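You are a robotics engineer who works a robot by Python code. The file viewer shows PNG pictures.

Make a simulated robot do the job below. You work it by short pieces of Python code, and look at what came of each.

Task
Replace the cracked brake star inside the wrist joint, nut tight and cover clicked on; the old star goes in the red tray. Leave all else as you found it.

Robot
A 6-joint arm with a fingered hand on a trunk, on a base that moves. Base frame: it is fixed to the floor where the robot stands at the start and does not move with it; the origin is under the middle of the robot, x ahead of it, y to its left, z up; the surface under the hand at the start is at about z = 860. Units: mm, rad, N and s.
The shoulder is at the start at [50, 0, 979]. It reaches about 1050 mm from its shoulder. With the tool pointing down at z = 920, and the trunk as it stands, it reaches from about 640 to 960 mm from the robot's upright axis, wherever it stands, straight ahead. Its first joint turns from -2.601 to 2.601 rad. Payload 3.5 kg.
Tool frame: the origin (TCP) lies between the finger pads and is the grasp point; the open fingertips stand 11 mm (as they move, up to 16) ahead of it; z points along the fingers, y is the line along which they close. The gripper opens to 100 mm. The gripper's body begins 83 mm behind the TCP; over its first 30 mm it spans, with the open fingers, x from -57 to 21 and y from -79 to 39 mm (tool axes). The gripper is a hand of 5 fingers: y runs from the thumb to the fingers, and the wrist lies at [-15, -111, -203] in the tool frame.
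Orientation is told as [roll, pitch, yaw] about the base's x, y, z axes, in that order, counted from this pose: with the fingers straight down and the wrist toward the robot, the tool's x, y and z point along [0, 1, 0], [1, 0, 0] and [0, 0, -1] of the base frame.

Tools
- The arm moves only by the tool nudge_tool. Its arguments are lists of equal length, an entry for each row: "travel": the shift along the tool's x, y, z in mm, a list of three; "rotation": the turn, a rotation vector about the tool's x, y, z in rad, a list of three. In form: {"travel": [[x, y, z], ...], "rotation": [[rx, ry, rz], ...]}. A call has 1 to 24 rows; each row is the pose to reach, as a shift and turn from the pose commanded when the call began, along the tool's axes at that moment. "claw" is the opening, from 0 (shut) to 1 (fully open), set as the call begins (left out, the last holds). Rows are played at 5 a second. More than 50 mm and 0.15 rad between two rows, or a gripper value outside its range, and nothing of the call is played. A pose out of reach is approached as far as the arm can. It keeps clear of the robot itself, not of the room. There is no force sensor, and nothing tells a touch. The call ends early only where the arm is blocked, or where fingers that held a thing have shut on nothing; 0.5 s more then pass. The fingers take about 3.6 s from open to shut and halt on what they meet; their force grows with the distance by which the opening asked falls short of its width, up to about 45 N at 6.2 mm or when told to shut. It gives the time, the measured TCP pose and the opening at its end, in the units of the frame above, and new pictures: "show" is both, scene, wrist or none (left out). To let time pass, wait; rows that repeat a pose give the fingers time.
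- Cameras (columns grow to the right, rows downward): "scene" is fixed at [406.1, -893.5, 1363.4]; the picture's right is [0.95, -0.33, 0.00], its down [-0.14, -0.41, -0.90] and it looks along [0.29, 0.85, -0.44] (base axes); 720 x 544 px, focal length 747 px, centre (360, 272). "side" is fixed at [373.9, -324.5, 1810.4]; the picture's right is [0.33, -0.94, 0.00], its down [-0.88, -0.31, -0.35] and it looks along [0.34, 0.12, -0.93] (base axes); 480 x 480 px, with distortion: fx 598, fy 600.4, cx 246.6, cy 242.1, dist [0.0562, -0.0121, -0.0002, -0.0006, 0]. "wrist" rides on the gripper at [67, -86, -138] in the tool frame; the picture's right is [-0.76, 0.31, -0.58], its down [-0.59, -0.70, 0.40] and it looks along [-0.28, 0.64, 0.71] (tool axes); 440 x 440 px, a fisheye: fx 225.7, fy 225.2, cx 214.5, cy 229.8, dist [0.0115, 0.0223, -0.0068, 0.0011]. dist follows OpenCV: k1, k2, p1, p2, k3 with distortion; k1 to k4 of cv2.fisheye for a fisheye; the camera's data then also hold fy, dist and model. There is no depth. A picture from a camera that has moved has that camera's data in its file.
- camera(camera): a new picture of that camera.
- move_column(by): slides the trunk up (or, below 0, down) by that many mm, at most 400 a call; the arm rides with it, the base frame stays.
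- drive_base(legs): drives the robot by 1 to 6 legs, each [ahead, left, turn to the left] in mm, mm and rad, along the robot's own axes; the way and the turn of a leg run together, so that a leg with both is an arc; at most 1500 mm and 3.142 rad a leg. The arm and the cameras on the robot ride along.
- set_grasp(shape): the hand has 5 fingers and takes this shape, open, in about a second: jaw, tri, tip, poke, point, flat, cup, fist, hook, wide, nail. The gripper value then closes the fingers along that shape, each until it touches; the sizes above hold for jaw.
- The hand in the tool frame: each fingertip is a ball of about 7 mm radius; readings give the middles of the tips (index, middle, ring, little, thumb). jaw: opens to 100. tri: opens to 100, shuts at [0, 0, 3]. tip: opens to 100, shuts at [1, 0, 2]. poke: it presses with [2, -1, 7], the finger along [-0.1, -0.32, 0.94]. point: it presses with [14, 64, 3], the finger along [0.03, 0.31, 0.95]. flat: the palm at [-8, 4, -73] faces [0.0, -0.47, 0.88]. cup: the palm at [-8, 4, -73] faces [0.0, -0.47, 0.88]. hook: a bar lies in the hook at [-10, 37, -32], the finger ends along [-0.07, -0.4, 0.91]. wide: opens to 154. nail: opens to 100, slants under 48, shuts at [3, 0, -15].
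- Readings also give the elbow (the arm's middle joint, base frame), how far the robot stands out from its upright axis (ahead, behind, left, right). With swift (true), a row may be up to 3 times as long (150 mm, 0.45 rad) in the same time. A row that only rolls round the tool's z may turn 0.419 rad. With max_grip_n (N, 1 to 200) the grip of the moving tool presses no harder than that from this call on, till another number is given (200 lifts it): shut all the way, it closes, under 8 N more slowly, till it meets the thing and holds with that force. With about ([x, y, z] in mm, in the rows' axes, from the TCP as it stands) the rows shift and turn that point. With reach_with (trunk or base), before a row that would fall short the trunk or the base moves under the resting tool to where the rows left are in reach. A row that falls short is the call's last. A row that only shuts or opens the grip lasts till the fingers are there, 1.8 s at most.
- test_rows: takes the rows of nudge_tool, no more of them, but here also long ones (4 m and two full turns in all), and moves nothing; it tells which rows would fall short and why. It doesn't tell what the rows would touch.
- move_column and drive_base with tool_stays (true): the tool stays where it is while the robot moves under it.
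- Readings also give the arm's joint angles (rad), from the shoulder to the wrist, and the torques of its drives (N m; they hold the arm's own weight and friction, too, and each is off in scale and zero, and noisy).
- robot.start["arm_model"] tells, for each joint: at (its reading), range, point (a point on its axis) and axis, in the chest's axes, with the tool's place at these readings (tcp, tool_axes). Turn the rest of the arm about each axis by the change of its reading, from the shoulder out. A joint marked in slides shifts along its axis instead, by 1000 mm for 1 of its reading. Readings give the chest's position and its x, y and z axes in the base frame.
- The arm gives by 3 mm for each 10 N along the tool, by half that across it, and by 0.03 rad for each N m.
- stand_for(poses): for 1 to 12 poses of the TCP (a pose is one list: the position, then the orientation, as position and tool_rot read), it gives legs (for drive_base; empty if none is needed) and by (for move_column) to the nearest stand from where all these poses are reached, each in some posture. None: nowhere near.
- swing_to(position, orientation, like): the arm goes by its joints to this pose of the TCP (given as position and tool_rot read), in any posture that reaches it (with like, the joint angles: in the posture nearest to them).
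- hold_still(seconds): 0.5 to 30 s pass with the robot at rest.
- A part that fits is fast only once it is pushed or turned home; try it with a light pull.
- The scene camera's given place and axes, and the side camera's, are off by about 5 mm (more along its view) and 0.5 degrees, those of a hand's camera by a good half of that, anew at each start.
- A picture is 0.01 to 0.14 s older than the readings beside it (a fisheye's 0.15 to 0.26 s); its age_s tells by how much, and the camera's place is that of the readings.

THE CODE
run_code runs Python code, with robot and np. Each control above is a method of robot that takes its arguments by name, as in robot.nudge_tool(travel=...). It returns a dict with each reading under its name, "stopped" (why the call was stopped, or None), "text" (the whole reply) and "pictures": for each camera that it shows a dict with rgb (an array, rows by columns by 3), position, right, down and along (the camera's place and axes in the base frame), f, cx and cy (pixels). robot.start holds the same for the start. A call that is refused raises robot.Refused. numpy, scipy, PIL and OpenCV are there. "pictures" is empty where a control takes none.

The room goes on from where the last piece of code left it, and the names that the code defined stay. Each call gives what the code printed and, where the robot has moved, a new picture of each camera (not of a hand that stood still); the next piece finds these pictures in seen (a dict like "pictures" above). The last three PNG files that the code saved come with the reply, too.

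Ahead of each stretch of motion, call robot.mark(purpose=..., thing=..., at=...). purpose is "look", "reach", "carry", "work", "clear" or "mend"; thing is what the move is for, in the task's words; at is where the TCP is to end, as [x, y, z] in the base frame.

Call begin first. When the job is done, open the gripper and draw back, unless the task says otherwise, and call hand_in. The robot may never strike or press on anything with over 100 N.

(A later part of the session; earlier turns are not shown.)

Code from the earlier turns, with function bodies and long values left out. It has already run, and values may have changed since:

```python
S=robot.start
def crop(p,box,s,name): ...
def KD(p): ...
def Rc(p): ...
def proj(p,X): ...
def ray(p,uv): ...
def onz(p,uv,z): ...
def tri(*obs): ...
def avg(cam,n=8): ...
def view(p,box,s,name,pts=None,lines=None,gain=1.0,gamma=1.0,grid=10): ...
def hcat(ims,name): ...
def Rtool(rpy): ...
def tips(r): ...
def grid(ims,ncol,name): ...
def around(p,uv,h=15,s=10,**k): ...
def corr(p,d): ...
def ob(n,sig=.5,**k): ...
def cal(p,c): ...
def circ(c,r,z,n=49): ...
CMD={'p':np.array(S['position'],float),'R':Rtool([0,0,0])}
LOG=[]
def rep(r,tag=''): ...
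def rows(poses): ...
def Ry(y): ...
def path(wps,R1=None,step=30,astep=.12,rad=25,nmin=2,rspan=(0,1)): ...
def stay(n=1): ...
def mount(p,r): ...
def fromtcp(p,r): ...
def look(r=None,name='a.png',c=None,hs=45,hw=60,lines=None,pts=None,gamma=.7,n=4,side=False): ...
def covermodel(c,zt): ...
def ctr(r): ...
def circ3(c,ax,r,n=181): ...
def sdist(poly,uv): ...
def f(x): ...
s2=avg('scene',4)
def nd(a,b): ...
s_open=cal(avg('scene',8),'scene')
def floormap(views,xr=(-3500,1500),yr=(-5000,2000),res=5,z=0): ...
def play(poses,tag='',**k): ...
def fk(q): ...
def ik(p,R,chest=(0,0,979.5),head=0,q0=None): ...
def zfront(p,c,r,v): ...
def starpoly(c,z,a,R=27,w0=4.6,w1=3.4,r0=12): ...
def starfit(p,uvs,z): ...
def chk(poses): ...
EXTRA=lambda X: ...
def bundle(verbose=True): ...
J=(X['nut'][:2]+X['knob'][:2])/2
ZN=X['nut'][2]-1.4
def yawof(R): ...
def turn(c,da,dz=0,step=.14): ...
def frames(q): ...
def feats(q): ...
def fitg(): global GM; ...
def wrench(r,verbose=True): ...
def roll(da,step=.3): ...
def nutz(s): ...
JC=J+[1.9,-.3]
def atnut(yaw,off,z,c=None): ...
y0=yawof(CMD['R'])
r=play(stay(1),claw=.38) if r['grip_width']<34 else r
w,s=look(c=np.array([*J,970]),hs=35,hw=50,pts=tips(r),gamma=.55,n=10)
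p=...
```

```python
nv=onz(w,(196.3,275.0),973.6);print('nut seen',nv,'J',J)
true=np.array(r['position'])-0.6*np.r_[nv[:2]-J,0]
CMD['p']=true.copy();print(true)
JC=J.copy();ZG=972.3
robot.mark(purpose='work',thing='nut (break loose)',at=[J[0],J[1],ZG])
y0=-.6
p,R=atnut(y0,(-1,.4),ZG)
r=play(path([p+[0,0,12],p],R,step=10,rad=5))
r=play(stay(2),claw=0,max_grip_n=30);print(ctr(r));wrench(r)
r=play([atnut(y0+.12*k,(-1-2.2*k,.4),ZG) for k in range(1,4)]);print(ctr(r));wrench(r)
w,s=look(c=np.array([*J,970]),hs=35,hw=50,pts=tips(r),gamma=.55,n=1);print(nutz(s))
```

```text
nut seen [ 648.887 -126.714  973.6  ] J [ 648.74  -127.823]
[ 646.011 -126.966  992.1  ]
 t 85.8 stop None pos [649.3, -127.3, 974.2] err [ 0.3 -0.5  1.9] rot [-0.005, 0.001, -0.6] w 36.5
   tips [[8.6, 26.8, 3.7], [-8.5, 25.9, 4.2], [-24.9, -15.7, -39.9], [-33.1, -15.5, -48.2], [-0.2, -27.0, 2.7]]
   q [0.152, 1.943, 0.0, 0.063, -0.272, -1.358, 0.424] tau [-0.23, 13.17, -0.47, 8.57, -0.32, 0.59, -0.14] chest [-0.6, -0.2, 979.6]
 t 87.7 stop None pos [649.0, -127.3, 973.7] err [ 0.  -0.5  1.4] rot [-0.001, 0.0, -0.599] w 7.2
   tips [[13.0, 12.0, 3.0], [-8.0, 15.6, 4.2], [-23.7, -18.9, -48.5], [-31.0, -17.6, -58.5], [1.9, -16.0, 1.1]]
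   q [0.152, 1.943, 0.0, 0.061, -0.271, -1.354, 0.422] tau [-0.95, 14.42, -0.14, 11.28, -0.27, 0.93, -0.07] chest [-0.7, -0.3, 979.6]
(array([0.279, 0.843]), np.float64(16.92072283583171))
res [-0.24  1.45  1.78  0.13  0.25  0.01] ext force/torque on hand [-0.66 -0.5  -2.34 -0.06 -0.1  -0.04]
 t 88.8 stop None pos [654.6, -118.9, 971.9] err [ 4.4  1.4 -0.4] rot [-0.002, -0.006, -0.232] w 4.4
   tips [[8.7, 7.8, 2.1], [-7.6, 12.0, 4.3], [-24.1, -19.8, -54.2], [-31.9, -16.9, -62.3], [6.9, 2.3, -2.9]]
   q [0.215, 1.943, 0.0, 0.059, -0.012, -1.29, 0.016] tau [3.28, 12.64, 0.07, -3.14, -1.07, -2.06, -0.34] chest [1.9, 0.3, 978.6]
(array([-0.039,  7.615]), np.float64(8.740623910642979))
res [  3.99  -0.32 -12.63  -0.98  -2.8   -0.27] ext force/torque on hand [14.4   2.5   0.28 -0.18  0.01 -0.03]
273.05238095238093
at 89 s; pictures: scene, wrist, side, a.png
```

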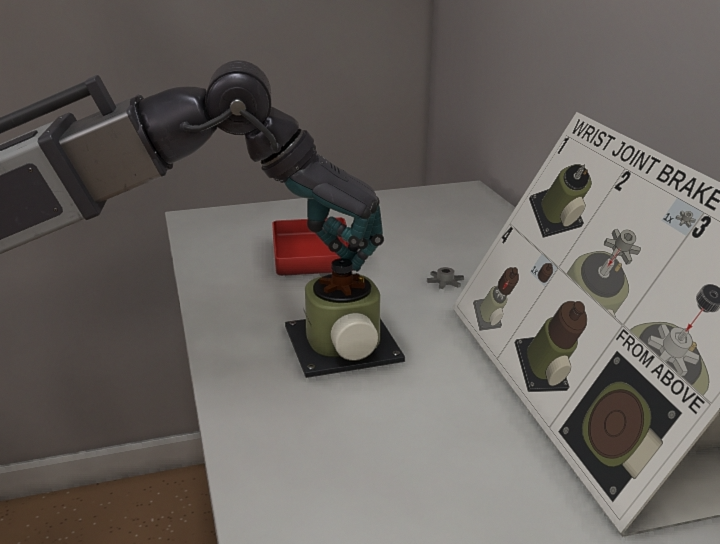

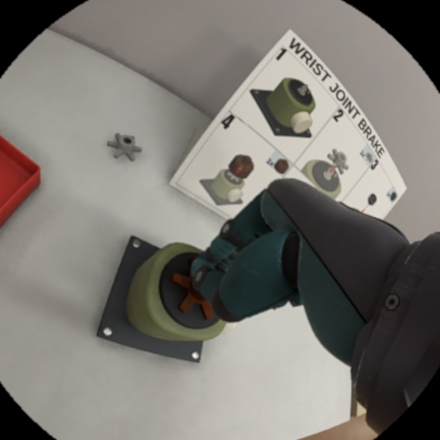

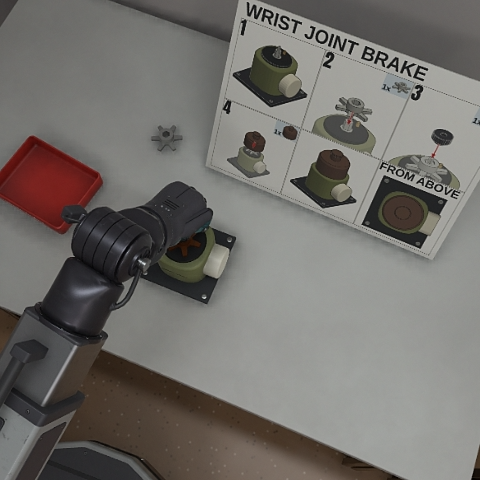

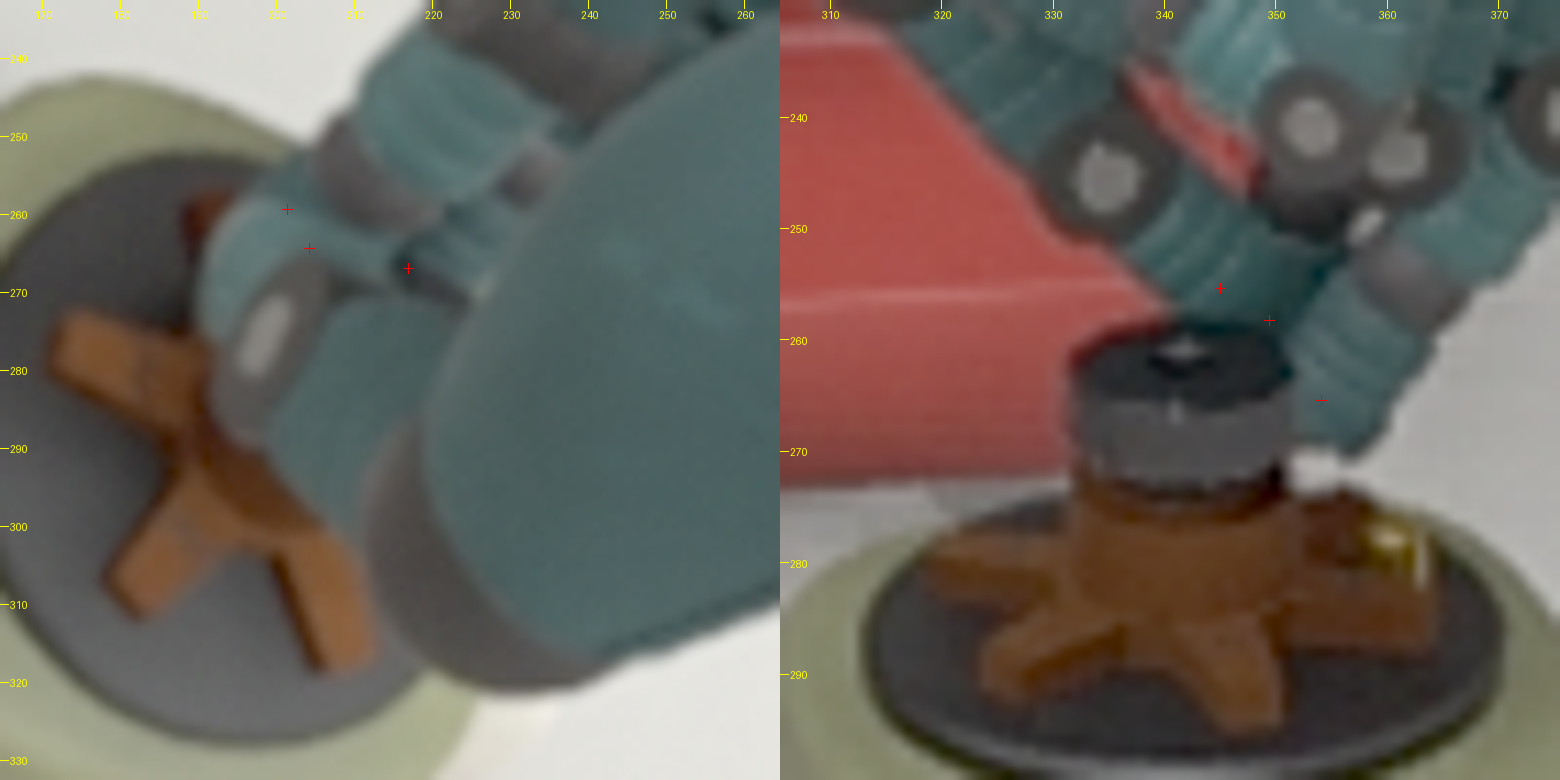

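```python
robot.mark(purpose='mend',thing='nut (grip anew, centred)',at=[J[0],J[1],971.5])
p=CMD['p'].copy();y0=-1.0;ZG=971.0
r=play([(p+[2,2,4],CMD['R']),(p+[2,3,12],Ry(-.3)),(p+[1,2,18],Ry(-.42)),(p+[0,0,20],Ry(-.55)),(p+[0,-3,20],Ry(-.68)),(p+[-1,-6,20],Ry(-.8)),([*J,990],Ry(-.9)),([*J,987],Ry(-1.0))],claw=.36)
p,R=atnut(y0,(0.5,.4),ZG)
assert r['grip_width']>30
r=play(path([p],R,step=10))
IM=[]
def snap(r):
    w=cal(fromtcp(avg('wrist',4),r),'wrist');IM.append(view(w,(165,225,245,315),5,None,pts=proj(w,tips(r)),gamma=.55))
    c,rad=ctr(r);t=np.array(r['fingertips'])[[0,1,4],:2]-c
    print('   centre',c.round(1),round(rad,1),'angles',np.degrees(np.arctan2(t[:,1],t[:,0])).round(),'nut by pose',(Rtool(r['tool_rot']).T@(np.r_[J,970]-r['position'])).round(1))
    F=wrench(r,False);print('   F tool',(Rtool(r['tool_rot']).T@F[:3]).round(1),'Tz',F[5].round(2))
snap(r)
robot.mark(purpose='work',thing='nut (unscrew)',at=[J[0],J[1],ZG])
r=play(stay(2),claw=0,max_grip_n=20);snap(r)
r=play(turn(J,.28));snap(r)
r=play(turn(J,.28));snap(r)
hcat(IM,'a.png')
```

```text
t 90.8 stop None pos [648.9, -126.9, 987.0] err [0.2 0.9 0. ] rot [0.001, -0.005, -1.001] w 36.3
   tips [[9.0, 25.2, 4.4], [-9.1, 25.4, 3.2], [-24.1, -15.6, -41.1], [-34.8, -16.2, -49.4], [-0.3, -26.1, 2.5]]
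   q [0.079, 1.948, 0.0, 0.089, -0.504, -1.524, 0.836] tau [-0.47, 13.5, -0.3, 9.29, -0.66, 0.39, -0.11] chest [-0.8, -0.9, 978.7]
 t 91.7 stop None pos [649.0, -127.9, 969.7] err [ 0.9 -0.1 -1.3] rot [-0.001, -0.005, -0.999] w 36.3
   tips [[9.0, 25.2, 4.4], [-9.1, 25.4, 3.2], [-24.1, -15.6, -41.1], [-34.8, -16.2, -49.4], [-0.3, -26.1, 2.5]]
   q [0.079, 1.922, 0.0, 0.082, -0.504, -1.501, 0.846] tau [-0.74, 13.21, -0.62, 8.88, -0.64, 0.54, -0.08] chest [-0.9, -1.0, 978.7]
   centre [-0.3  0.4] 26.5 angles [ 69. 109. -90.] nut by pose [-0.2 -0.2 -0.3]
   F tool [-0.1 -0.2 -0.6] Tz -0.03
 t 93.6 stop None pos [648.7, -127.9, 969.6] err [ 0.6 -0.1 -1.4] rot [-0.001, -0.005, -0.999] w 18.9
   tips [[8.3, 14.9, 3.9], [-8.6, 16.1, 3.4], [-23.1, -19.2, -50.0], [-31.7, -17.8, -59.0], [-0.3, -17.5, 1.7]]
   q [0.079, 1.922, 0.0, 0.082, -0.504, -1.499, 0.846] tau [-0.24, 13.98, -0.22, 9.7, -0.57, 0.59, -0.03] chest [-0.9, -1.0, 978.7]
   centre [-1.2  0.1] 17.6 angles [ 57. 115. -87.] nut by pose [ 0.1 -0.  -0.4]
   F tool [-0.4 -0.4  0.4] Tz -0.01
 t 94.5 stop None pos [648.8, -128.5, 970.8] err [ 0.7 -0.6 -0.2] rot [-0.003, 0.003, -0.72] w 16.4
   tips [[8.8, 16.0, 4.2], [-8.7, 14.5, 3.9], [-22.6, -20.1, -54.7], [-32.1, -17.4, -62.7], [4.1, -15.3, 3.3]]
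   q [0.131, 1.934, 0.0, 0.066, -0.346, -1.389, 0.553] tau [-1.65, 13.55, -0.05, 10.64, -0.09, 1.22, -0.06] chest [-1.0, -1.2, 978.7]
   centre [1.3 1.1] 16.7 angles [ 63. 127. -80.] nut by pose [ 0.5 -0.5  0.8]
   F tool [-2.1 -0.6  0.5] Tz -0.14
 t 95.3 stop None pos [648.9, -128.1, 971.1] err [0.7 0.  0.1] rot [-0.005, 0.0, -0.44] w 16.1
   tips [[8.8, 16.0, 4.2], [-10.0, 13.8, 2.6], [-22.6, -20.1, -54.7], [-32.1, -17.4, -62.7], [6.1, -15.4, 2.3]]
   q [0.187, 1.941, 0.0, 0.058, -0.162, -1.316, 0.244] tau [-0.49, 15.6, -0.37, 10.4, 0.1, 1.07, -0.24] chest [-0.7, -1.3, 978.7]
   centre [1.  0.9] 17.0 angles [ 63. 130. -73.] nut by pose [ 0.2 -0.3  1.1]
   F tool [-0.2  0.8  4.3] Tz -0.37
at 95 s; pictures: scene, wrist, side, a.png
```

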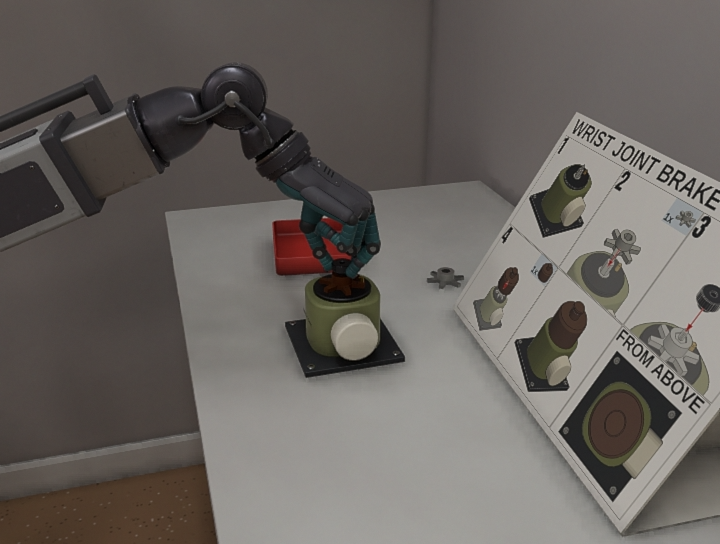

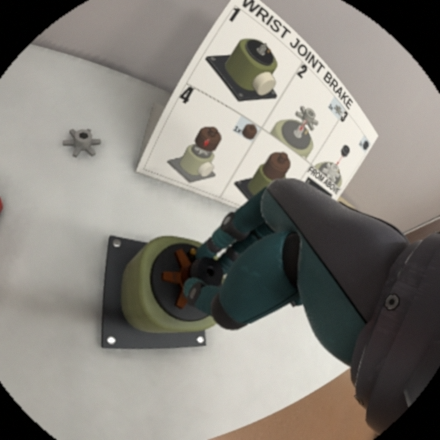

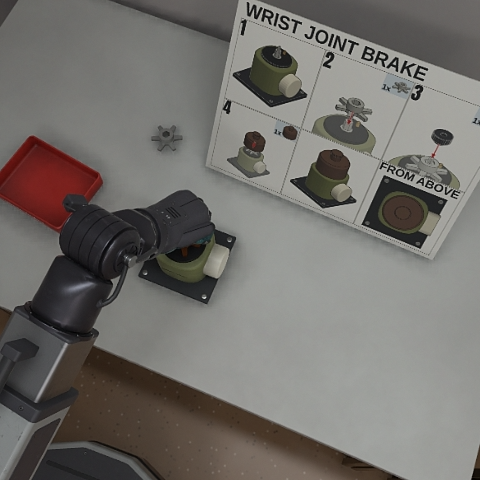

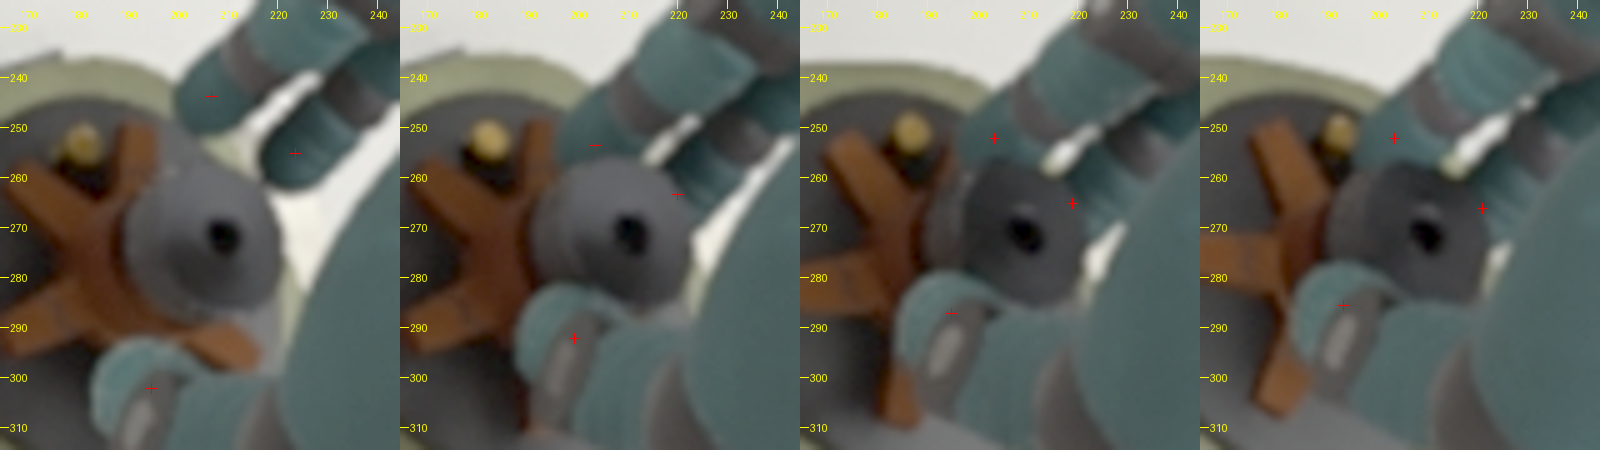

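```python
def reads(n=5):
    rs=[robot.hold_still(seconds=.5) for i in range(n)]
    for q in rs:print(q['time'],q['position'],q['grip_width'],[q['fingertips'][i] for i in (0,1,4,2)],q['joint torques'])
    m=dict(rs[-1]);m['joint torques']=np.mean([q['joint torques'] for q in rs],0);return m
FREE=[S]+[l[3] for l in LOG if l[3]['grip_width']>30 or l[3]['grip_width'] in(16.3,0.1)];fitg()
mL=reads(6);wrench(mL);IM=[];snap(mL);hcat(IM,'a.png')
```

```text
0 [-0.596] 0.357
1 [-1.571 13.693 26.566  0.737] 0.291
3 [ 0.238 25.182] 0.323
4 [-0.055  0.795 -0.009 -0.596] 0.042
5 [-0.058  0.8   -0.009 -0.335] 0.067
6 [-1.535  1.038  2.408] 0.033
95.8 [648.0, -126.3, 970.5] 15.4 [[8.8, 16.0, 4.2], [-10.5, 14.0, 2.7], [4.2, -14.6, 2.3], [-22.6, -20.1, -54.7]] [-0.21, 15.15, 0.2, 10.12, -0.41, 1.0, -0.27]
96.3 [649.3, -125.0, 970.1] 15.4 [[9.1, 13.6, 2.8], [-9.8, 17.3, 4.3], [-5.6, -15.1, 2.1], [-22.6, -20.1, -54.7]] [3.76, 14.96, 0.23, 9.32, -1.74, 0.75, -0.38]
96.8 [649.3, -125.4, 970.0] 15.3 [[9.1, 13.6, 2.8], [-9.6, 16.7, 4.2], [-6.0, -16.1, 1.2], [-22.6, -20.1, -54.7]] [4.43, 13.97, 0.2, 9.56, -1.75, 0.77, -0.35]
97.3 [649.0, -125.9, 971.0] 15.5 [[9.1, 13.6, 2.8], [-9.6, 16.7, 4.2], [-4.1, -15.9, 2.6], [-22.6, -20.1, -54.7]] [3.82, 14.12, -0.46, 10.46, -1.37, 0.67, -0.27]
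97.8 [648.8, -126.3, 971.0] 15.4 [[8.8, 13.4, 3.2], [-9.1, 16.0, 4.1], [-1.4, -16.1, 3.0], [-22.6, -20.1, -54.7]] [3.0, 14.01, -0.17, 9.67, -1.19, 0.85, -0.25]
98.3 [649.1, -126.2, 970.4] 15.5 [[9.1, 14.7, 3.9], [-9.1, 16.0, 4.1], [-1.4, -16.1, 3.0], [-22.6, -20.1, -54.7]] [2.63, 14.1, -0.63, 10.21, -1.21, 0.88, -0.16]
res [ 3.5   1.32  0.56 -1.03  0.1  -0.2 ] ext force/torque on hand [ 1.32  4.99 -2.09 -0.11 -0.02 -0.14]
   centre [-1.  1.] 17.1 angles [ 54. 118. -91.] nut by pose [-1.6  0.4  0.4]
   F tool [ 5.1 -0.9  2.1] Tz -0.14
at 98 s; pictures: scene, wrist, side, a.png
```

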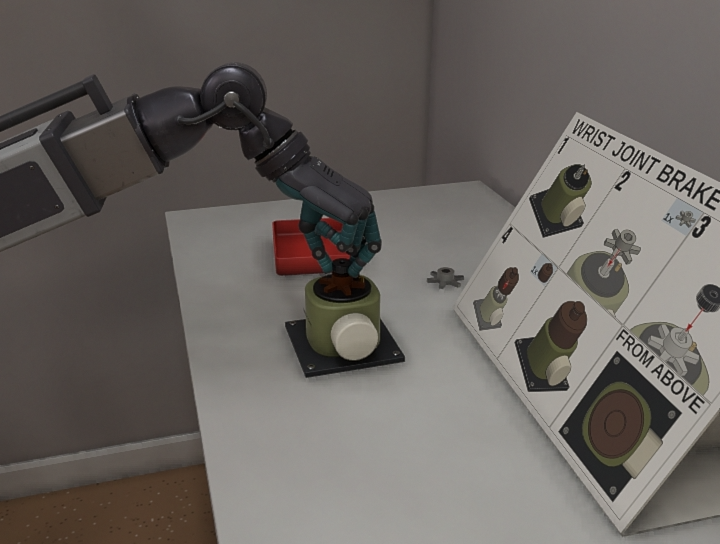

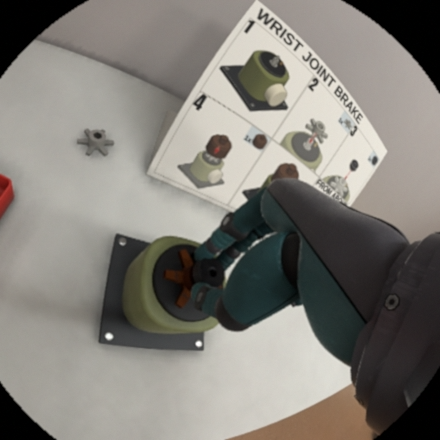

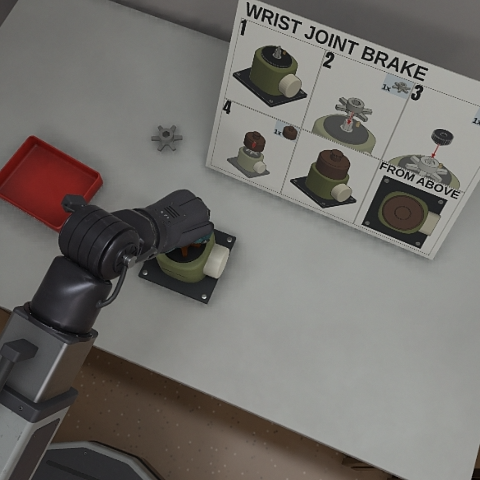

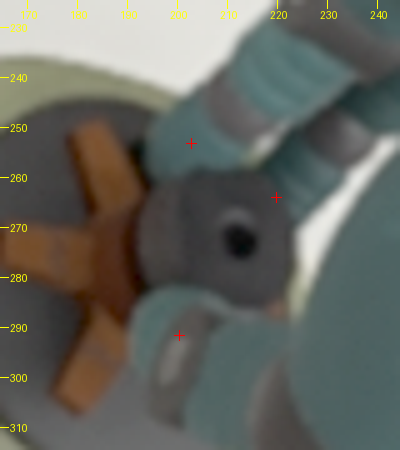

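```python
s=cal(avg('scene',6),'scene');print(nutz(s))
r=play(chk(turn(J,1.12,0.2)));IM=[];snap(r)
w,s_=look(c=np.array([*J,970]),hs=35,hw=50,pts=tips(r),gamma=.55,n=6);print(nutz(s_))
hcat([view(p,(322,252,362,292),14,None,gain=3,gamma=.6,grid=5) for p in (s_open,s,s_)],'b.png')
```

```text
273.1780641767491
 t 100.4 stop None pos [647.6, -127.7, 971.1] err [-1.1  0.8 -0.1] rot [0.0, 0.002, 0.689] w 15.0
   tips [[10.0, 14.0, 4.1], [-9.7, 15.1, 4.3], [-22.6, -20.1, -54.7], [-32.1, -17.4, -62.7], [0.6, -15.5, 2.2]]
   q [0.382, 1.902, 0.0, 0.117, 0.555, -1.56, -0.977] tau [0.18, 14.34, -0.46, 11.54, 0.82, 1.16, -0.24] chest [-0.3, 0.8, 978.7]
   centre [-0.6  1.1] 16.7 angles [ 51. 123. -86.] nut by pose [-0.8  0.8  1.1]
   F tool [ 2.8 -1.8  0.3] Tz -0.14
272.93808338518977
at 100 s; pictures: scene, wrist, side, a.png, b.png
```

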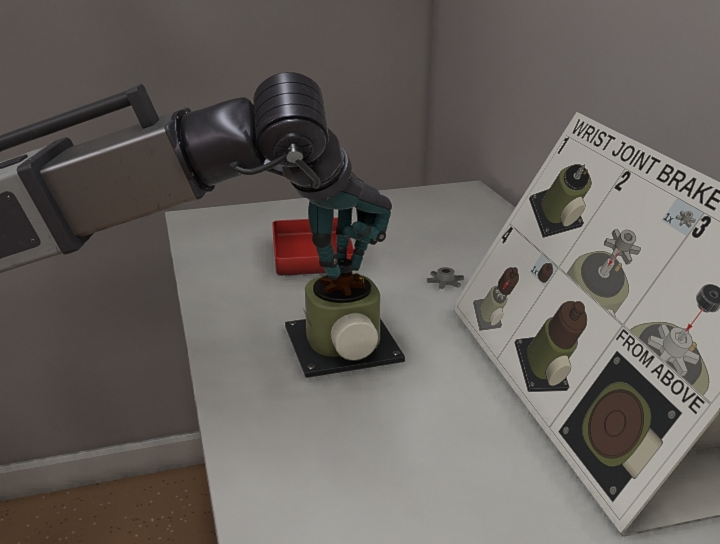

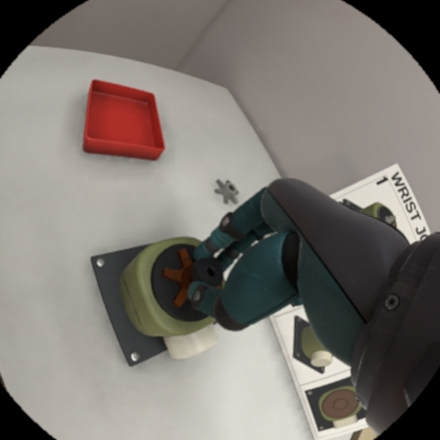

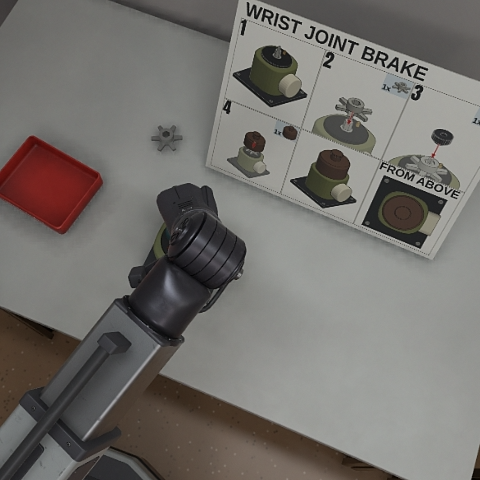

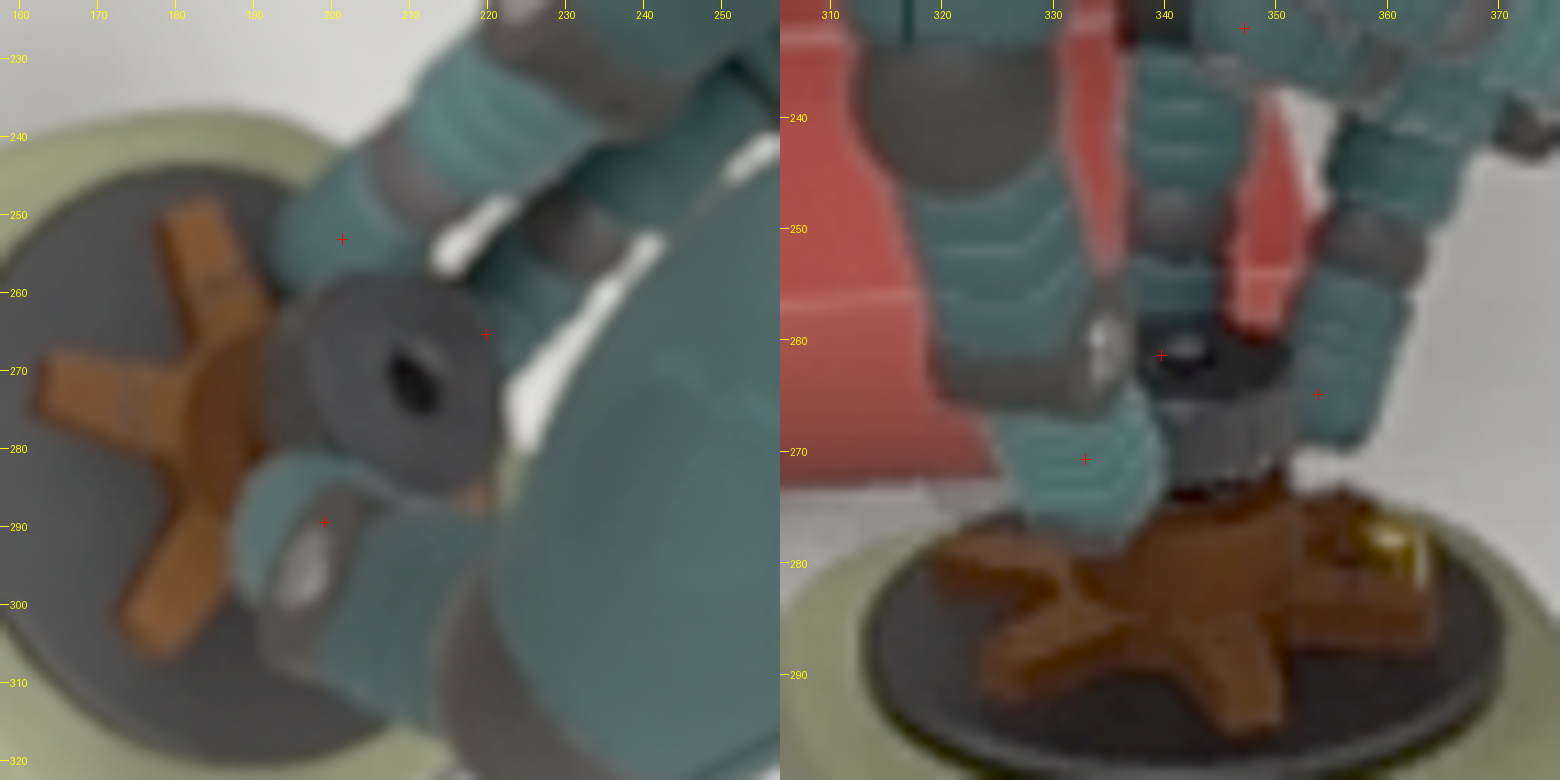

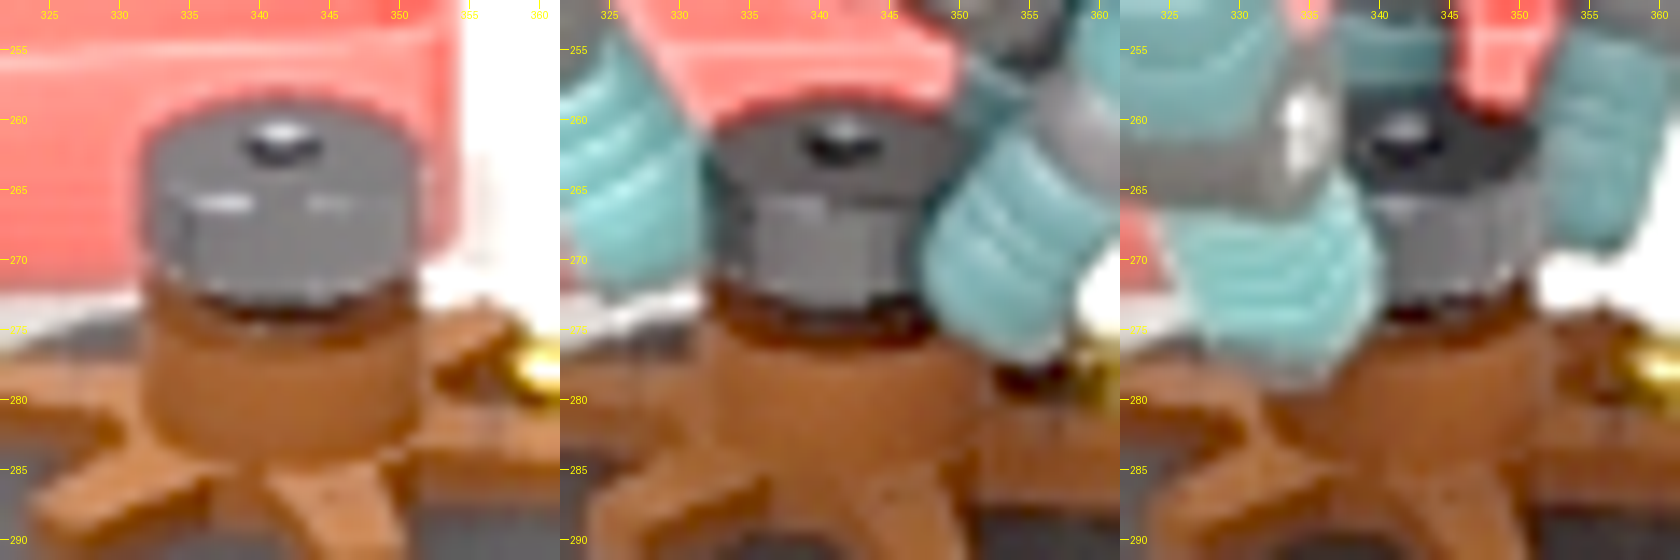

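```python
def stroke_ccw(z,pull=3,y0=-1.75,da=2.45):
    r=play(stay(1),claw=.31)
    p,R=atnut(y0,(0,.4),z,J+[.4,0])
    r=play(chk(path([p],R,astep=.3)),swift=True)
    r=play(stay(1),claw=.14,max_grip_n=10);snap(r)
    P_=turn(J+[.4,0],da,.5);P_+=[(P_[-1][0]+[0,0,pull],P_[-1][1])]
    r=play(chk(P_));snap(r)
    return r
IM=[]
robot.mark(purpose='work',thing='nut (unscrew)',at=[J[0],J[1],975])
r=stroke_ccw(971.2)
w,s_=look(c=np.array([*J,970]),hs=35,hw=50,pts=tips(r),gamma=.55,n=4);print(nutz(s_))
```

```text
t 101.9 stop None pos [648.1, -127.9, 971.2] err [-0.6  0.6  0. ] rot [0.002, 0.0, 0.685] w 31.4
   tips [[9.1, 22.7, 4.5], [-8.0, 22.3, 3.9], [-23.4, -17.1, -43.2], [-33.0, -15.4, -50.7], [-0.1, -23.8, 3.4]]
   q [0.382, 1.904, 0.0, 0.117, 0.555, -1.559, -0.974] tau [-0.3, 14.59, 0.15, 8.57, 0.56, 0.33, -0.08] chest [-0.0, 0.7, 978.7]
 t 104.7 stop None pos [649.6, -126.6, 971.5] err [0.4 0.8 0.3] rot [0.002, -0.001, -1.744] w 31.4
   tips [[8.2, 22.7, 3.3], [-8.0, 22.3, 3.9], [-22.6, -17.5, -40.6], [-32.8, -15.9, -48.0], [-0.2, -23.1, 2.6]]
   q [0.024, 1.881, 0.0, 0.155, -0.684, -1.906, 1.496] tau [-0.73, 14.41, 0.18, 8.74, -0.86, 0.06, -0.14] chest [0.1, 1.0, 978.7]
 t 106.2 stop None pos [649.9, -127.0, 971.2] err [0.7 0.4 0. ] rot [0.002, -0.003, -1.744] w 17.2
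   tips [[9.0, 15.3, 3.7], [-9.3, 15.8, 3.8], [-23.7, -18.8, -47.7], [-31.7, -18.4, -56.2], [-0.6, -17.1, 2.2]]
   q [0.024, 1.881, 0.0, 0.155, -0.684, -1.904, 1.494] tau [-1.34, 15.69, -0.14, 8.07, -0.51, -0.14, -0.17] chest [0.2, 0.8, 978.7]
   centre [-0.6  0.5] 17.6 angles [ 57. 120. -90.] nut by pose [-1.   1.   1.2]
   F tool [0.4 1.5 0.6] Tz -0.03
 t 110.5 stop None pos [648.6, -127.5, 972.7] err [-0.2  0.6 -2. ] rot [0.002, 0.005, 0.7] w 17.6
   tips [[8.4, 14.8, 3.5], [-8.5, 15.7, 4.0], [-23.7, -18.3, -54.9], [-32.0, -17.3, -63.0], [0.4, -18.3, 3.3]]
   q [0.382, 1.906, 0.0, 0.119, 0.557, -1.569, -0.984] tau [0.06, 18.12, -0.13, 11.22, 0.95, 0.92, -0.12] chest [-1.2, 1.5, 978.5]
   centre [-0.9 -0.5] 17.9 angles [ 59. 115. -86.] nut by pose [-0.3 -0.1  2.7]
   F tool [1.3 0.4 5.8] Tz -0.01
272.6758957654723
at 111 s; pictures: scene, wrist, side, a.png
```

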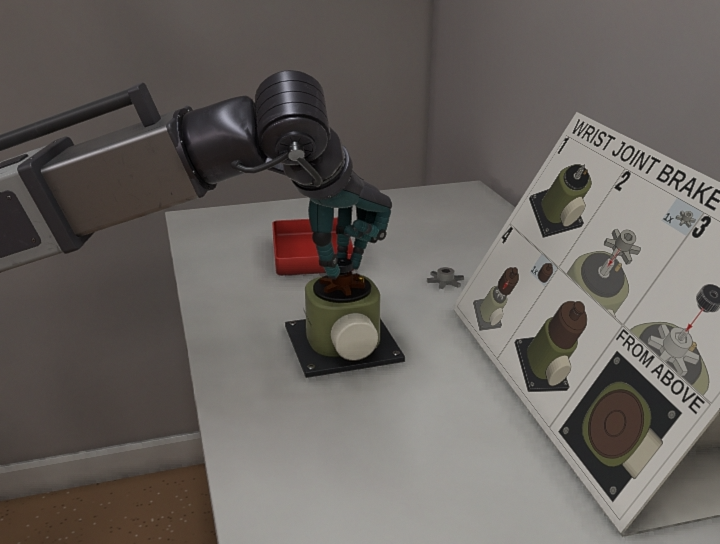

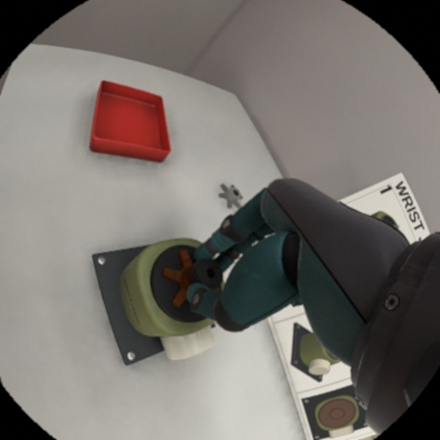

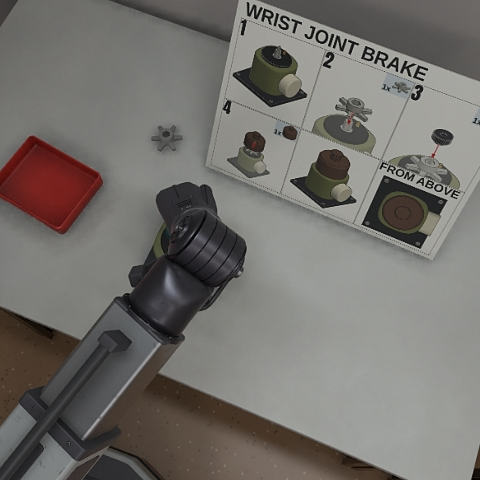

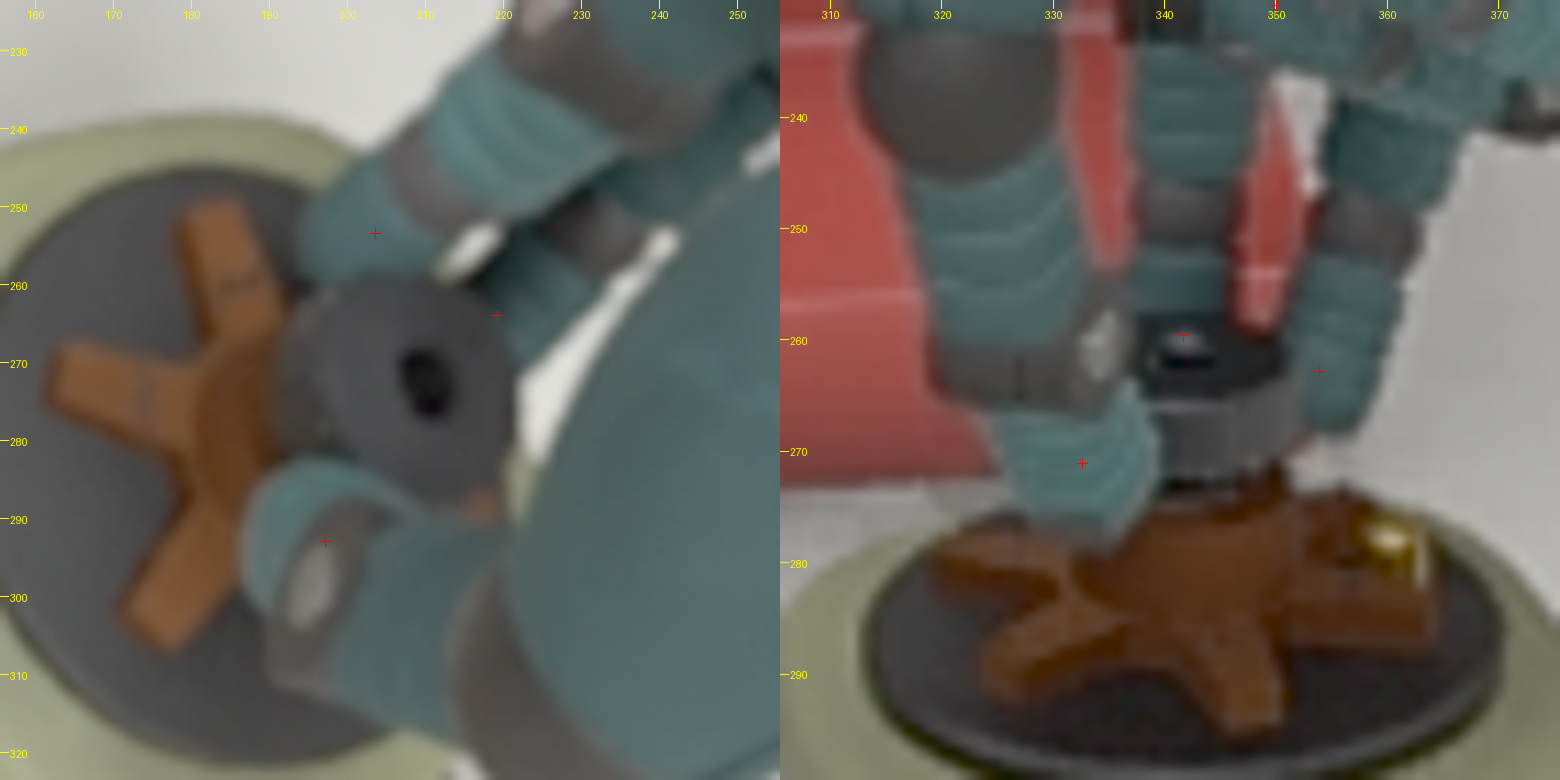

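```python
TOT=4.1
for k in range(3):
    IM=[];r=stroke_ccw(971.6+.4*k);TOT+=2.45
    F=wrench(r,False);s_=cal(avg('scene',2),'scene');print('TOT',TOT,'Fz',F[2],nutz(s_))
    if F[2]>-3 or r['stopped']:break
w,s_=look(c=np.array([*J,970]),hs=35,hw=50,pts=tips(r),gamma=.55,n=2)
```

```text
t 112.0 stop None pos [649.5, -128.5, 974.4] err [ 0.7 -0.4 -0.3] rot [0.001, 0.003, 0.698] w 30.6
   tips [[9.1, 21.5, 4.1], [-9.5, 23.1, 3.4], [-23.4, -17.2, -41.9], [-33.1, -15.7, -50.1], [0.6, -24.3, 2.2]]
   q [0.382, 1.908, 0.0, 0.119, 0.557, -1.571, -0.983] tau [-0.8, 14.09, 0.26, 8.49, 0.66, 0.36, -0.03] chest [-1.5, 1.4, 978.6]
 t 114.8 stop None pos [649.5, -126.7, 971.1] err [ 0.3  0.7 -0.5] rot [0.001, 0.003, -1.747] w 30.6
   tips [[9.1, 21.5, 4.1], [-9.5, 23.1, 3.4], [-22.5, -15.3, -41.2], [-32.7, -13.9, -49.6], [0.6, -24.3, 2.2]]
   q [0.024, 1.883, 0.0, 0.155, -0.681, -1.908, 1.499] tau [-0.41, 14.87, -0.26, 7.47, -0.86, -0.12, -0.15] chest [-1.3, 1.7, 978.6]
 t 116.1 stop None pos [649.3, -127.1, 970.8] err [ 0.1  0.3 -0.8] rot [0.0, 0.002, -1.743] w 19.0
   tips [[7.8, 16.1, 4.7], [-8.1, 15.5, 3.9], [-22.7, -18.1, -47.5], [-31.6, -16.8, -55.4], [0.3, -17.5, 1.9]]
   q [0.026, 1.881, 0.0, 0.155, -0.681, -1.908, 1.494] tau [-1.43, 15.86, -0.03, 8.74, -0.7, 0.0, -0.15] chest [-1.3, 1.6, 978.6]
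   centre [0.4 0.1] 17.6 angles [ 65. 119. -90.] nut by pose [-0.4  0.8  0.8]
   F tool [-0.1  1.2  1.2] Tz -0.03
 t 120.3 stop None pos [648.4, -127.7, 971.6] err [-0.4  0.4 -3.5] rot [-0.002, 0.001, 0.703] w 19.5
   tips [[7.8, 16.1, 4.7], [-9.1, 16.1, 4.5], [-22.2, -19.7, -55.1], [-31.7, -16.9, -63.4], [0.8, -17.1, 2.4]]
   q [0.382, 1.906, 0.0, 0.119, 0.559, -1.569, -0.993] tau [0.29, 19.14, -0.13, 12.56, 1.13, 1.13, -0.07] chest [-1.2, 1.4, 978.5]
   centre [-0.7  0.5] 17.7 angles [ 61. 119. -85.] nut by pose [-0.3  0.2  1.6]
   F tool [1.9 0.1 7.7] Tz 0.01
TOT 6.55 Fz -7.680137074880539 273.3840909090909
 t 122.0 stop None pos [648.5, -127.8, 974.5] err [-0.3  0.3 -0.6] rot [-0.003, 0.0, 0.703] w 30.6
   tips [[9.1, 22.2, 4.3], [-9.6, 21.9, 3.7], [-24.7, -18.2, -43.3], [-34.0, -17.2, -50.4], [0.7, -22.9, 2.7]]
   q [0.382, 1.909, 0.0, 0.119, 0.559, -1.571, -0.99] tau [-0.47, 14.57, 0.29, 8.88, 0.53, 0.31, -0.11] chest [-1.5, 1.4, 978.6]
 t 124.9 stop None pos [648.9, -126.8, 971.8] err [-0.3  0.6 -0.2] rot [0.001, 0.002, -1.747] w 30.7
   tips [[9.1, 22.2, 4.3], [-9.6, 21.9, 3.7], [-21.9, -17.0, -40.3], [-32.7, -16.6, -48.8], [0.7, -22.9, 2.7]]
   q [0.026, 1.883, 0.0, 0.155, -0.681, -1.909, 1.496] tau [-0.2, 14.79, -0.1, 7.73, -0.77, -0.09, -0.13] chest [-1.3, 1.7, 978.6]
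 t 126.4 stop None pos [648.6, -127.4, 972.5] err [-0.6  0.   0.5] rot [-0.005, 0.0, -1.746] w 15.9
   tips [[8.7, 15.1, 4.1], [-7.8, 15.6, 4.3], [-22.7, -18.0, -47.0], [-30.3, -16.3, -57.2], [-0.3, -16.5, 2.5]]
   q [0.026, 1.883, 0.0, 0.155, -0.682, -1.911, 1.492] tau [-1.87, 15.43, -0.37, 9.09, -0.42, 0.27, -0.08] chest [-1.5, 1.5, 978.6]
   centre [-0.   0.5] 17.0 angles [ 59. 117. -91.] nut by pose [0.2 0.4 2.5]
   F tool [-1.   1.9  0.1] Tz -0.04
 t 130.6 stop None pos [648.7, -128.1, 974.1] err [-0.1 -0.  -1.4] rot [-0.001, 0.006, 0.703] w 16.7
   tips [[8.7, 15.1, 4.1], [-9.1, 14.7, 4.9], [-23.2, -20.0, -54.7], [-32.3, -17.2, -63.3], [0.8, -17.0, 2.5]]
   q [0.382, 1.908, 0.0, 0.119, 0.555, -1.569, -0.988] tau [-0.44, 17.63, 0.22, 8.74, 1.29, 0.03, 0.07] chest [-0.9, 1.3, 978.5]
   centre [0.1 0.2] 17.2 angles [ 60. 122. -88.] nut by pose [0.2 0.2 4.1]
   F tool [-1.9  1.3  5.8] Tz -0.04
TOT 9.0 Fz -5.817528239459286 273.98337236533956
 t 132.3 stop None pos [648.4, -127.3, 975.5] err [-0.4  0.8 -0. ] rot [-0.001, 0.006, 0.701] w 28.0
   tips [[8.9, 21.3, 3.8], [-8.3, 22.9, 3.3], [-23.1, -16.0, -41.8], [-33.2, -16.2, -50.8], [0.1, -24.0, 2.8]]
   q [0.38, 1.911, 0.0, 0.119, 0.555, -1.573, -0.983] tau [-0.51, 14.35, -0.09, 8.45, 0.62, 0.38, -0.12] chest [-1.5, 1.4, 978.6]
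 t 135.1 stop None pos [648.9, -126.4, 972.6] err [-0.3  1.   0.2] rot [0.0, 0.002, -1.748] w 28.0
   tips [[8.9, 21.3, 3.8], [-8.9, 21.7, 4.0], [-23.4, -16.2, -40.9], [-33.9, -16.0, -48.9], [0.1, -24.0, 2.8]]
   q [0.026, 1.885, 0.0, 0.155, -0.681, -1.913, 1.496] tau [0.19, 14.46, -0.24, 7.35, -0.82, -0.1, -0.18] chest [-1.3, 1.8, 978.6]
 t 136.4 stop None pos [648.7, -126.9, 972.1] err [-0.5  0.5 -0.3] rot [-0.003, 0.002, -1.748] w 19.3
   tips [[9.1, 15.3, 3.8], [-9.1, 16.1, 3.0], [-22.8, -19.8, -48.5], [-32.2, -18.4, -56.8], [0.1, -17.8, 2.8]]
   q [0.026, 1.883, 0.0, 0.155, -0.681, -1.913, 1.492] tau [-1.42, 15.41, -0.1, 8.83, -0.69, 0.06, -0.09] chest [-1.3, 1.6, 978.6]
   centre [-0.7  0.2] 18.0 angles [ 57. 118. -88.] nut by pose [0.2 0.9 2.1]
   F tool [-0.5  1.1  0.5] Tz 0.01
 t 140.7 stop None pos [649.7, -127.1, 973.8] err [ 0.9  1.  -2.1] rot [0.002, 0.002, 0.703] w 17.9
   tips [[9.0, 15.1, 4.5], [-8.8, 15.5, 3.8], [-22.0, -19.1, -55.1], [-30.5, -16.8, -61.4], [-0.2, -18.0, 3.4]]
   q [0.382, 1.908, 0.0, 0.12, 0.56, -1.574, -0.986] tau [-0.12, 17.25, -0.44, 10.75, 1.11, 0.95, -0.06] chest [-1.2, 1.4, 978.5]
   centre [-0.2 -0.2] 17.8 angles [ 59. 119. -90.] nut by pose [ 0.1 -1.2  3.8]
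   F tool [ 0.9 -0.5  4.6] Tz 0.04
TOT 11.45 Fz -4.587283849769537 275.3089552238806
at 141 s; pictures: scene, wrist, side, a.png
```

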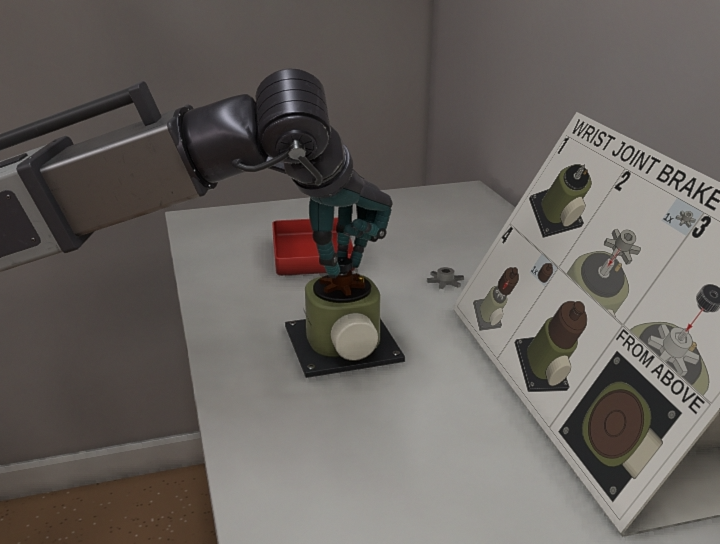

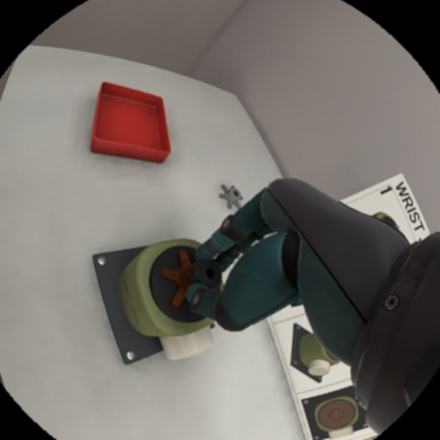

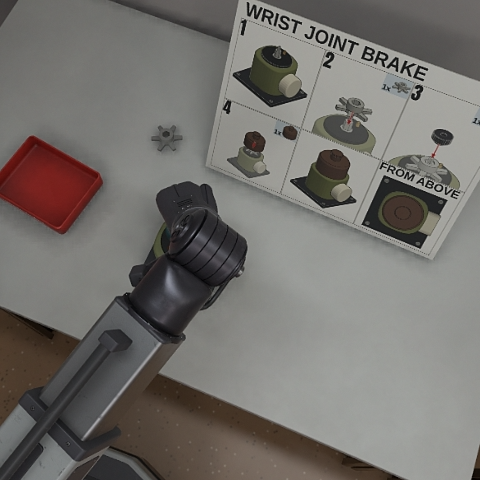

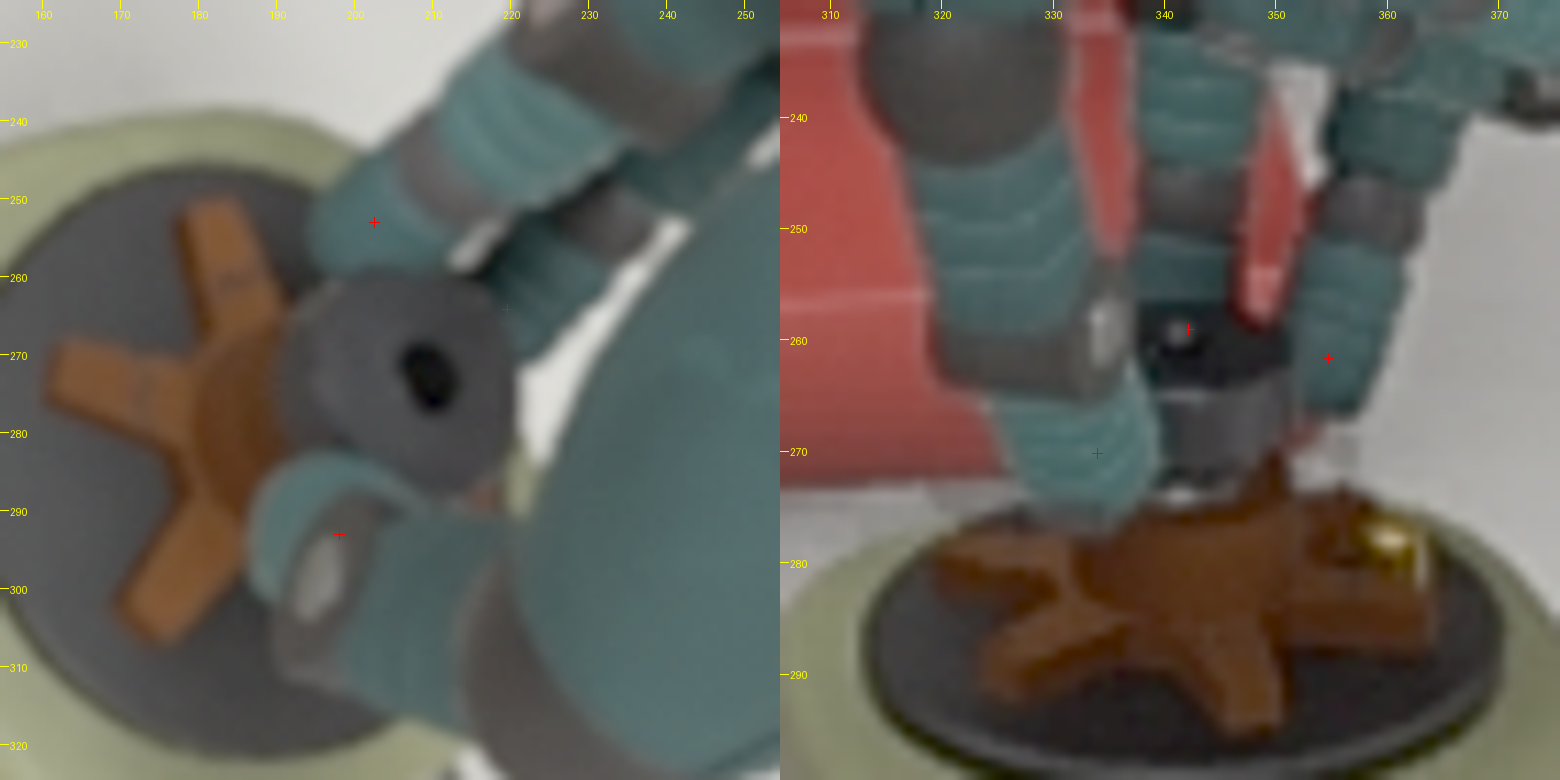

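```python
r=play(stay(1),claw=.33)
r=rep(robot.move_column(by=210,tool_stays=True));LAST=r
print(r['text'])
def yawrange(p):
    out=[]
    for ys in (np.arange(.8,2.3,.1),np.arange(-1.6,-2.8,-.1)):
        pre=[(p,Ry(0))]
        t=robot.test_rows(**rows(pre+[(p,Ry(y)) for y in ys]))['text'].split('\n')[0];out.append(t[:170])
    return out
print(yawrange([*J,973]))
```

```text
t 142.8 stop None pos [648.8, -127.5, 975.6] err [-0.   0.6 -0.3] rot [0.002, 0.002, 0.702] w 29.3
   tips [[8.7, 22.9, 3.7], [-9.5, 23.3, 3.8], [-23.5, -17.1, -41.7], [-33.3, -16.8, -49.2], [0.5, -25.2, 2.6]]
   q [0.382, 1.909, 0.0, 0.12, 0.56, -1.574, -0.984] tau [-0.18, 14.66, -0.17, 8.44, 0.55, 0.3, -0.06] chest [-1.5, 1.4, 978.6]
 t 146.5 stop None pos [649.7, -127.3, 975.0] err [ 0.9  0.8 -0.9] rot [0.004, 0.0, 0.702] w 29.3
   tips [[8.7, 22.9, 3.7], [-9.5, 23.3, 3.8], [-23.3, -17.5, -39.6], [-33.3, -16.8, -49.2], [0.5, -25.2, 2.6]]
   q [0.382, 1.553, 0.0, 0.086, 0.588, -1.274, -1.178] tau [-0.3, 14.69, -0.21, -1.05, 0.59, 0.06, -0.05] chest [-0.1, -0.1, 1187.9]
time: 146.5
position: [649.7, -127.3, 975.0]
tool_rot: [0.004, 0.0, 0.702]
grip_width: 29.3
shape: tri
fingertips: [[8.7, 22.9, 3.7], [-9.5, 23.3, 3.8], [-23.3, -17.5, -39.6], [-33.3, -16.8, -49.2], [0.5, -25.2, 2.6]]
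joint angles: [0.382, 1.553, 0.0, 0.086, 0.588, -1.274, -1.178]
joint torques: [-0.3, 14.69, -0.21, -1.05, 0.59, 0.06, -0.05]
elbow: [484.4, -173.0, 1178.0]
trunk travel left (down, up): [-684.0, 26.0]
robot x, y, heading: [-0.3, -2.1, 0.004]
stands out: [706.0, 310.0, 310.0, 310.0]
chest position: [-0.1, -0.1, 1187.9]
chest axes: [[1.0, 0.0, 0.0007], [0.0, 1.0, -0.0002], [-0.0007, 0.0002, 1.0]]
['would fall short: row 16 (row 16: joint 5 at its end (1 is at the shoulder); short by 2.0 mm and 0.105 rad; no clear posture reaches the last pose from here; it does with', 'would fall short: row 11, 12, 13 (row 11: joint 5 at its end (1 is at the shoulder); short by 2.0 mm and 1.676 rad; no clear posture reaches the last pose from here; it d']
at 147 s; pictures: scene, wrist, side
```

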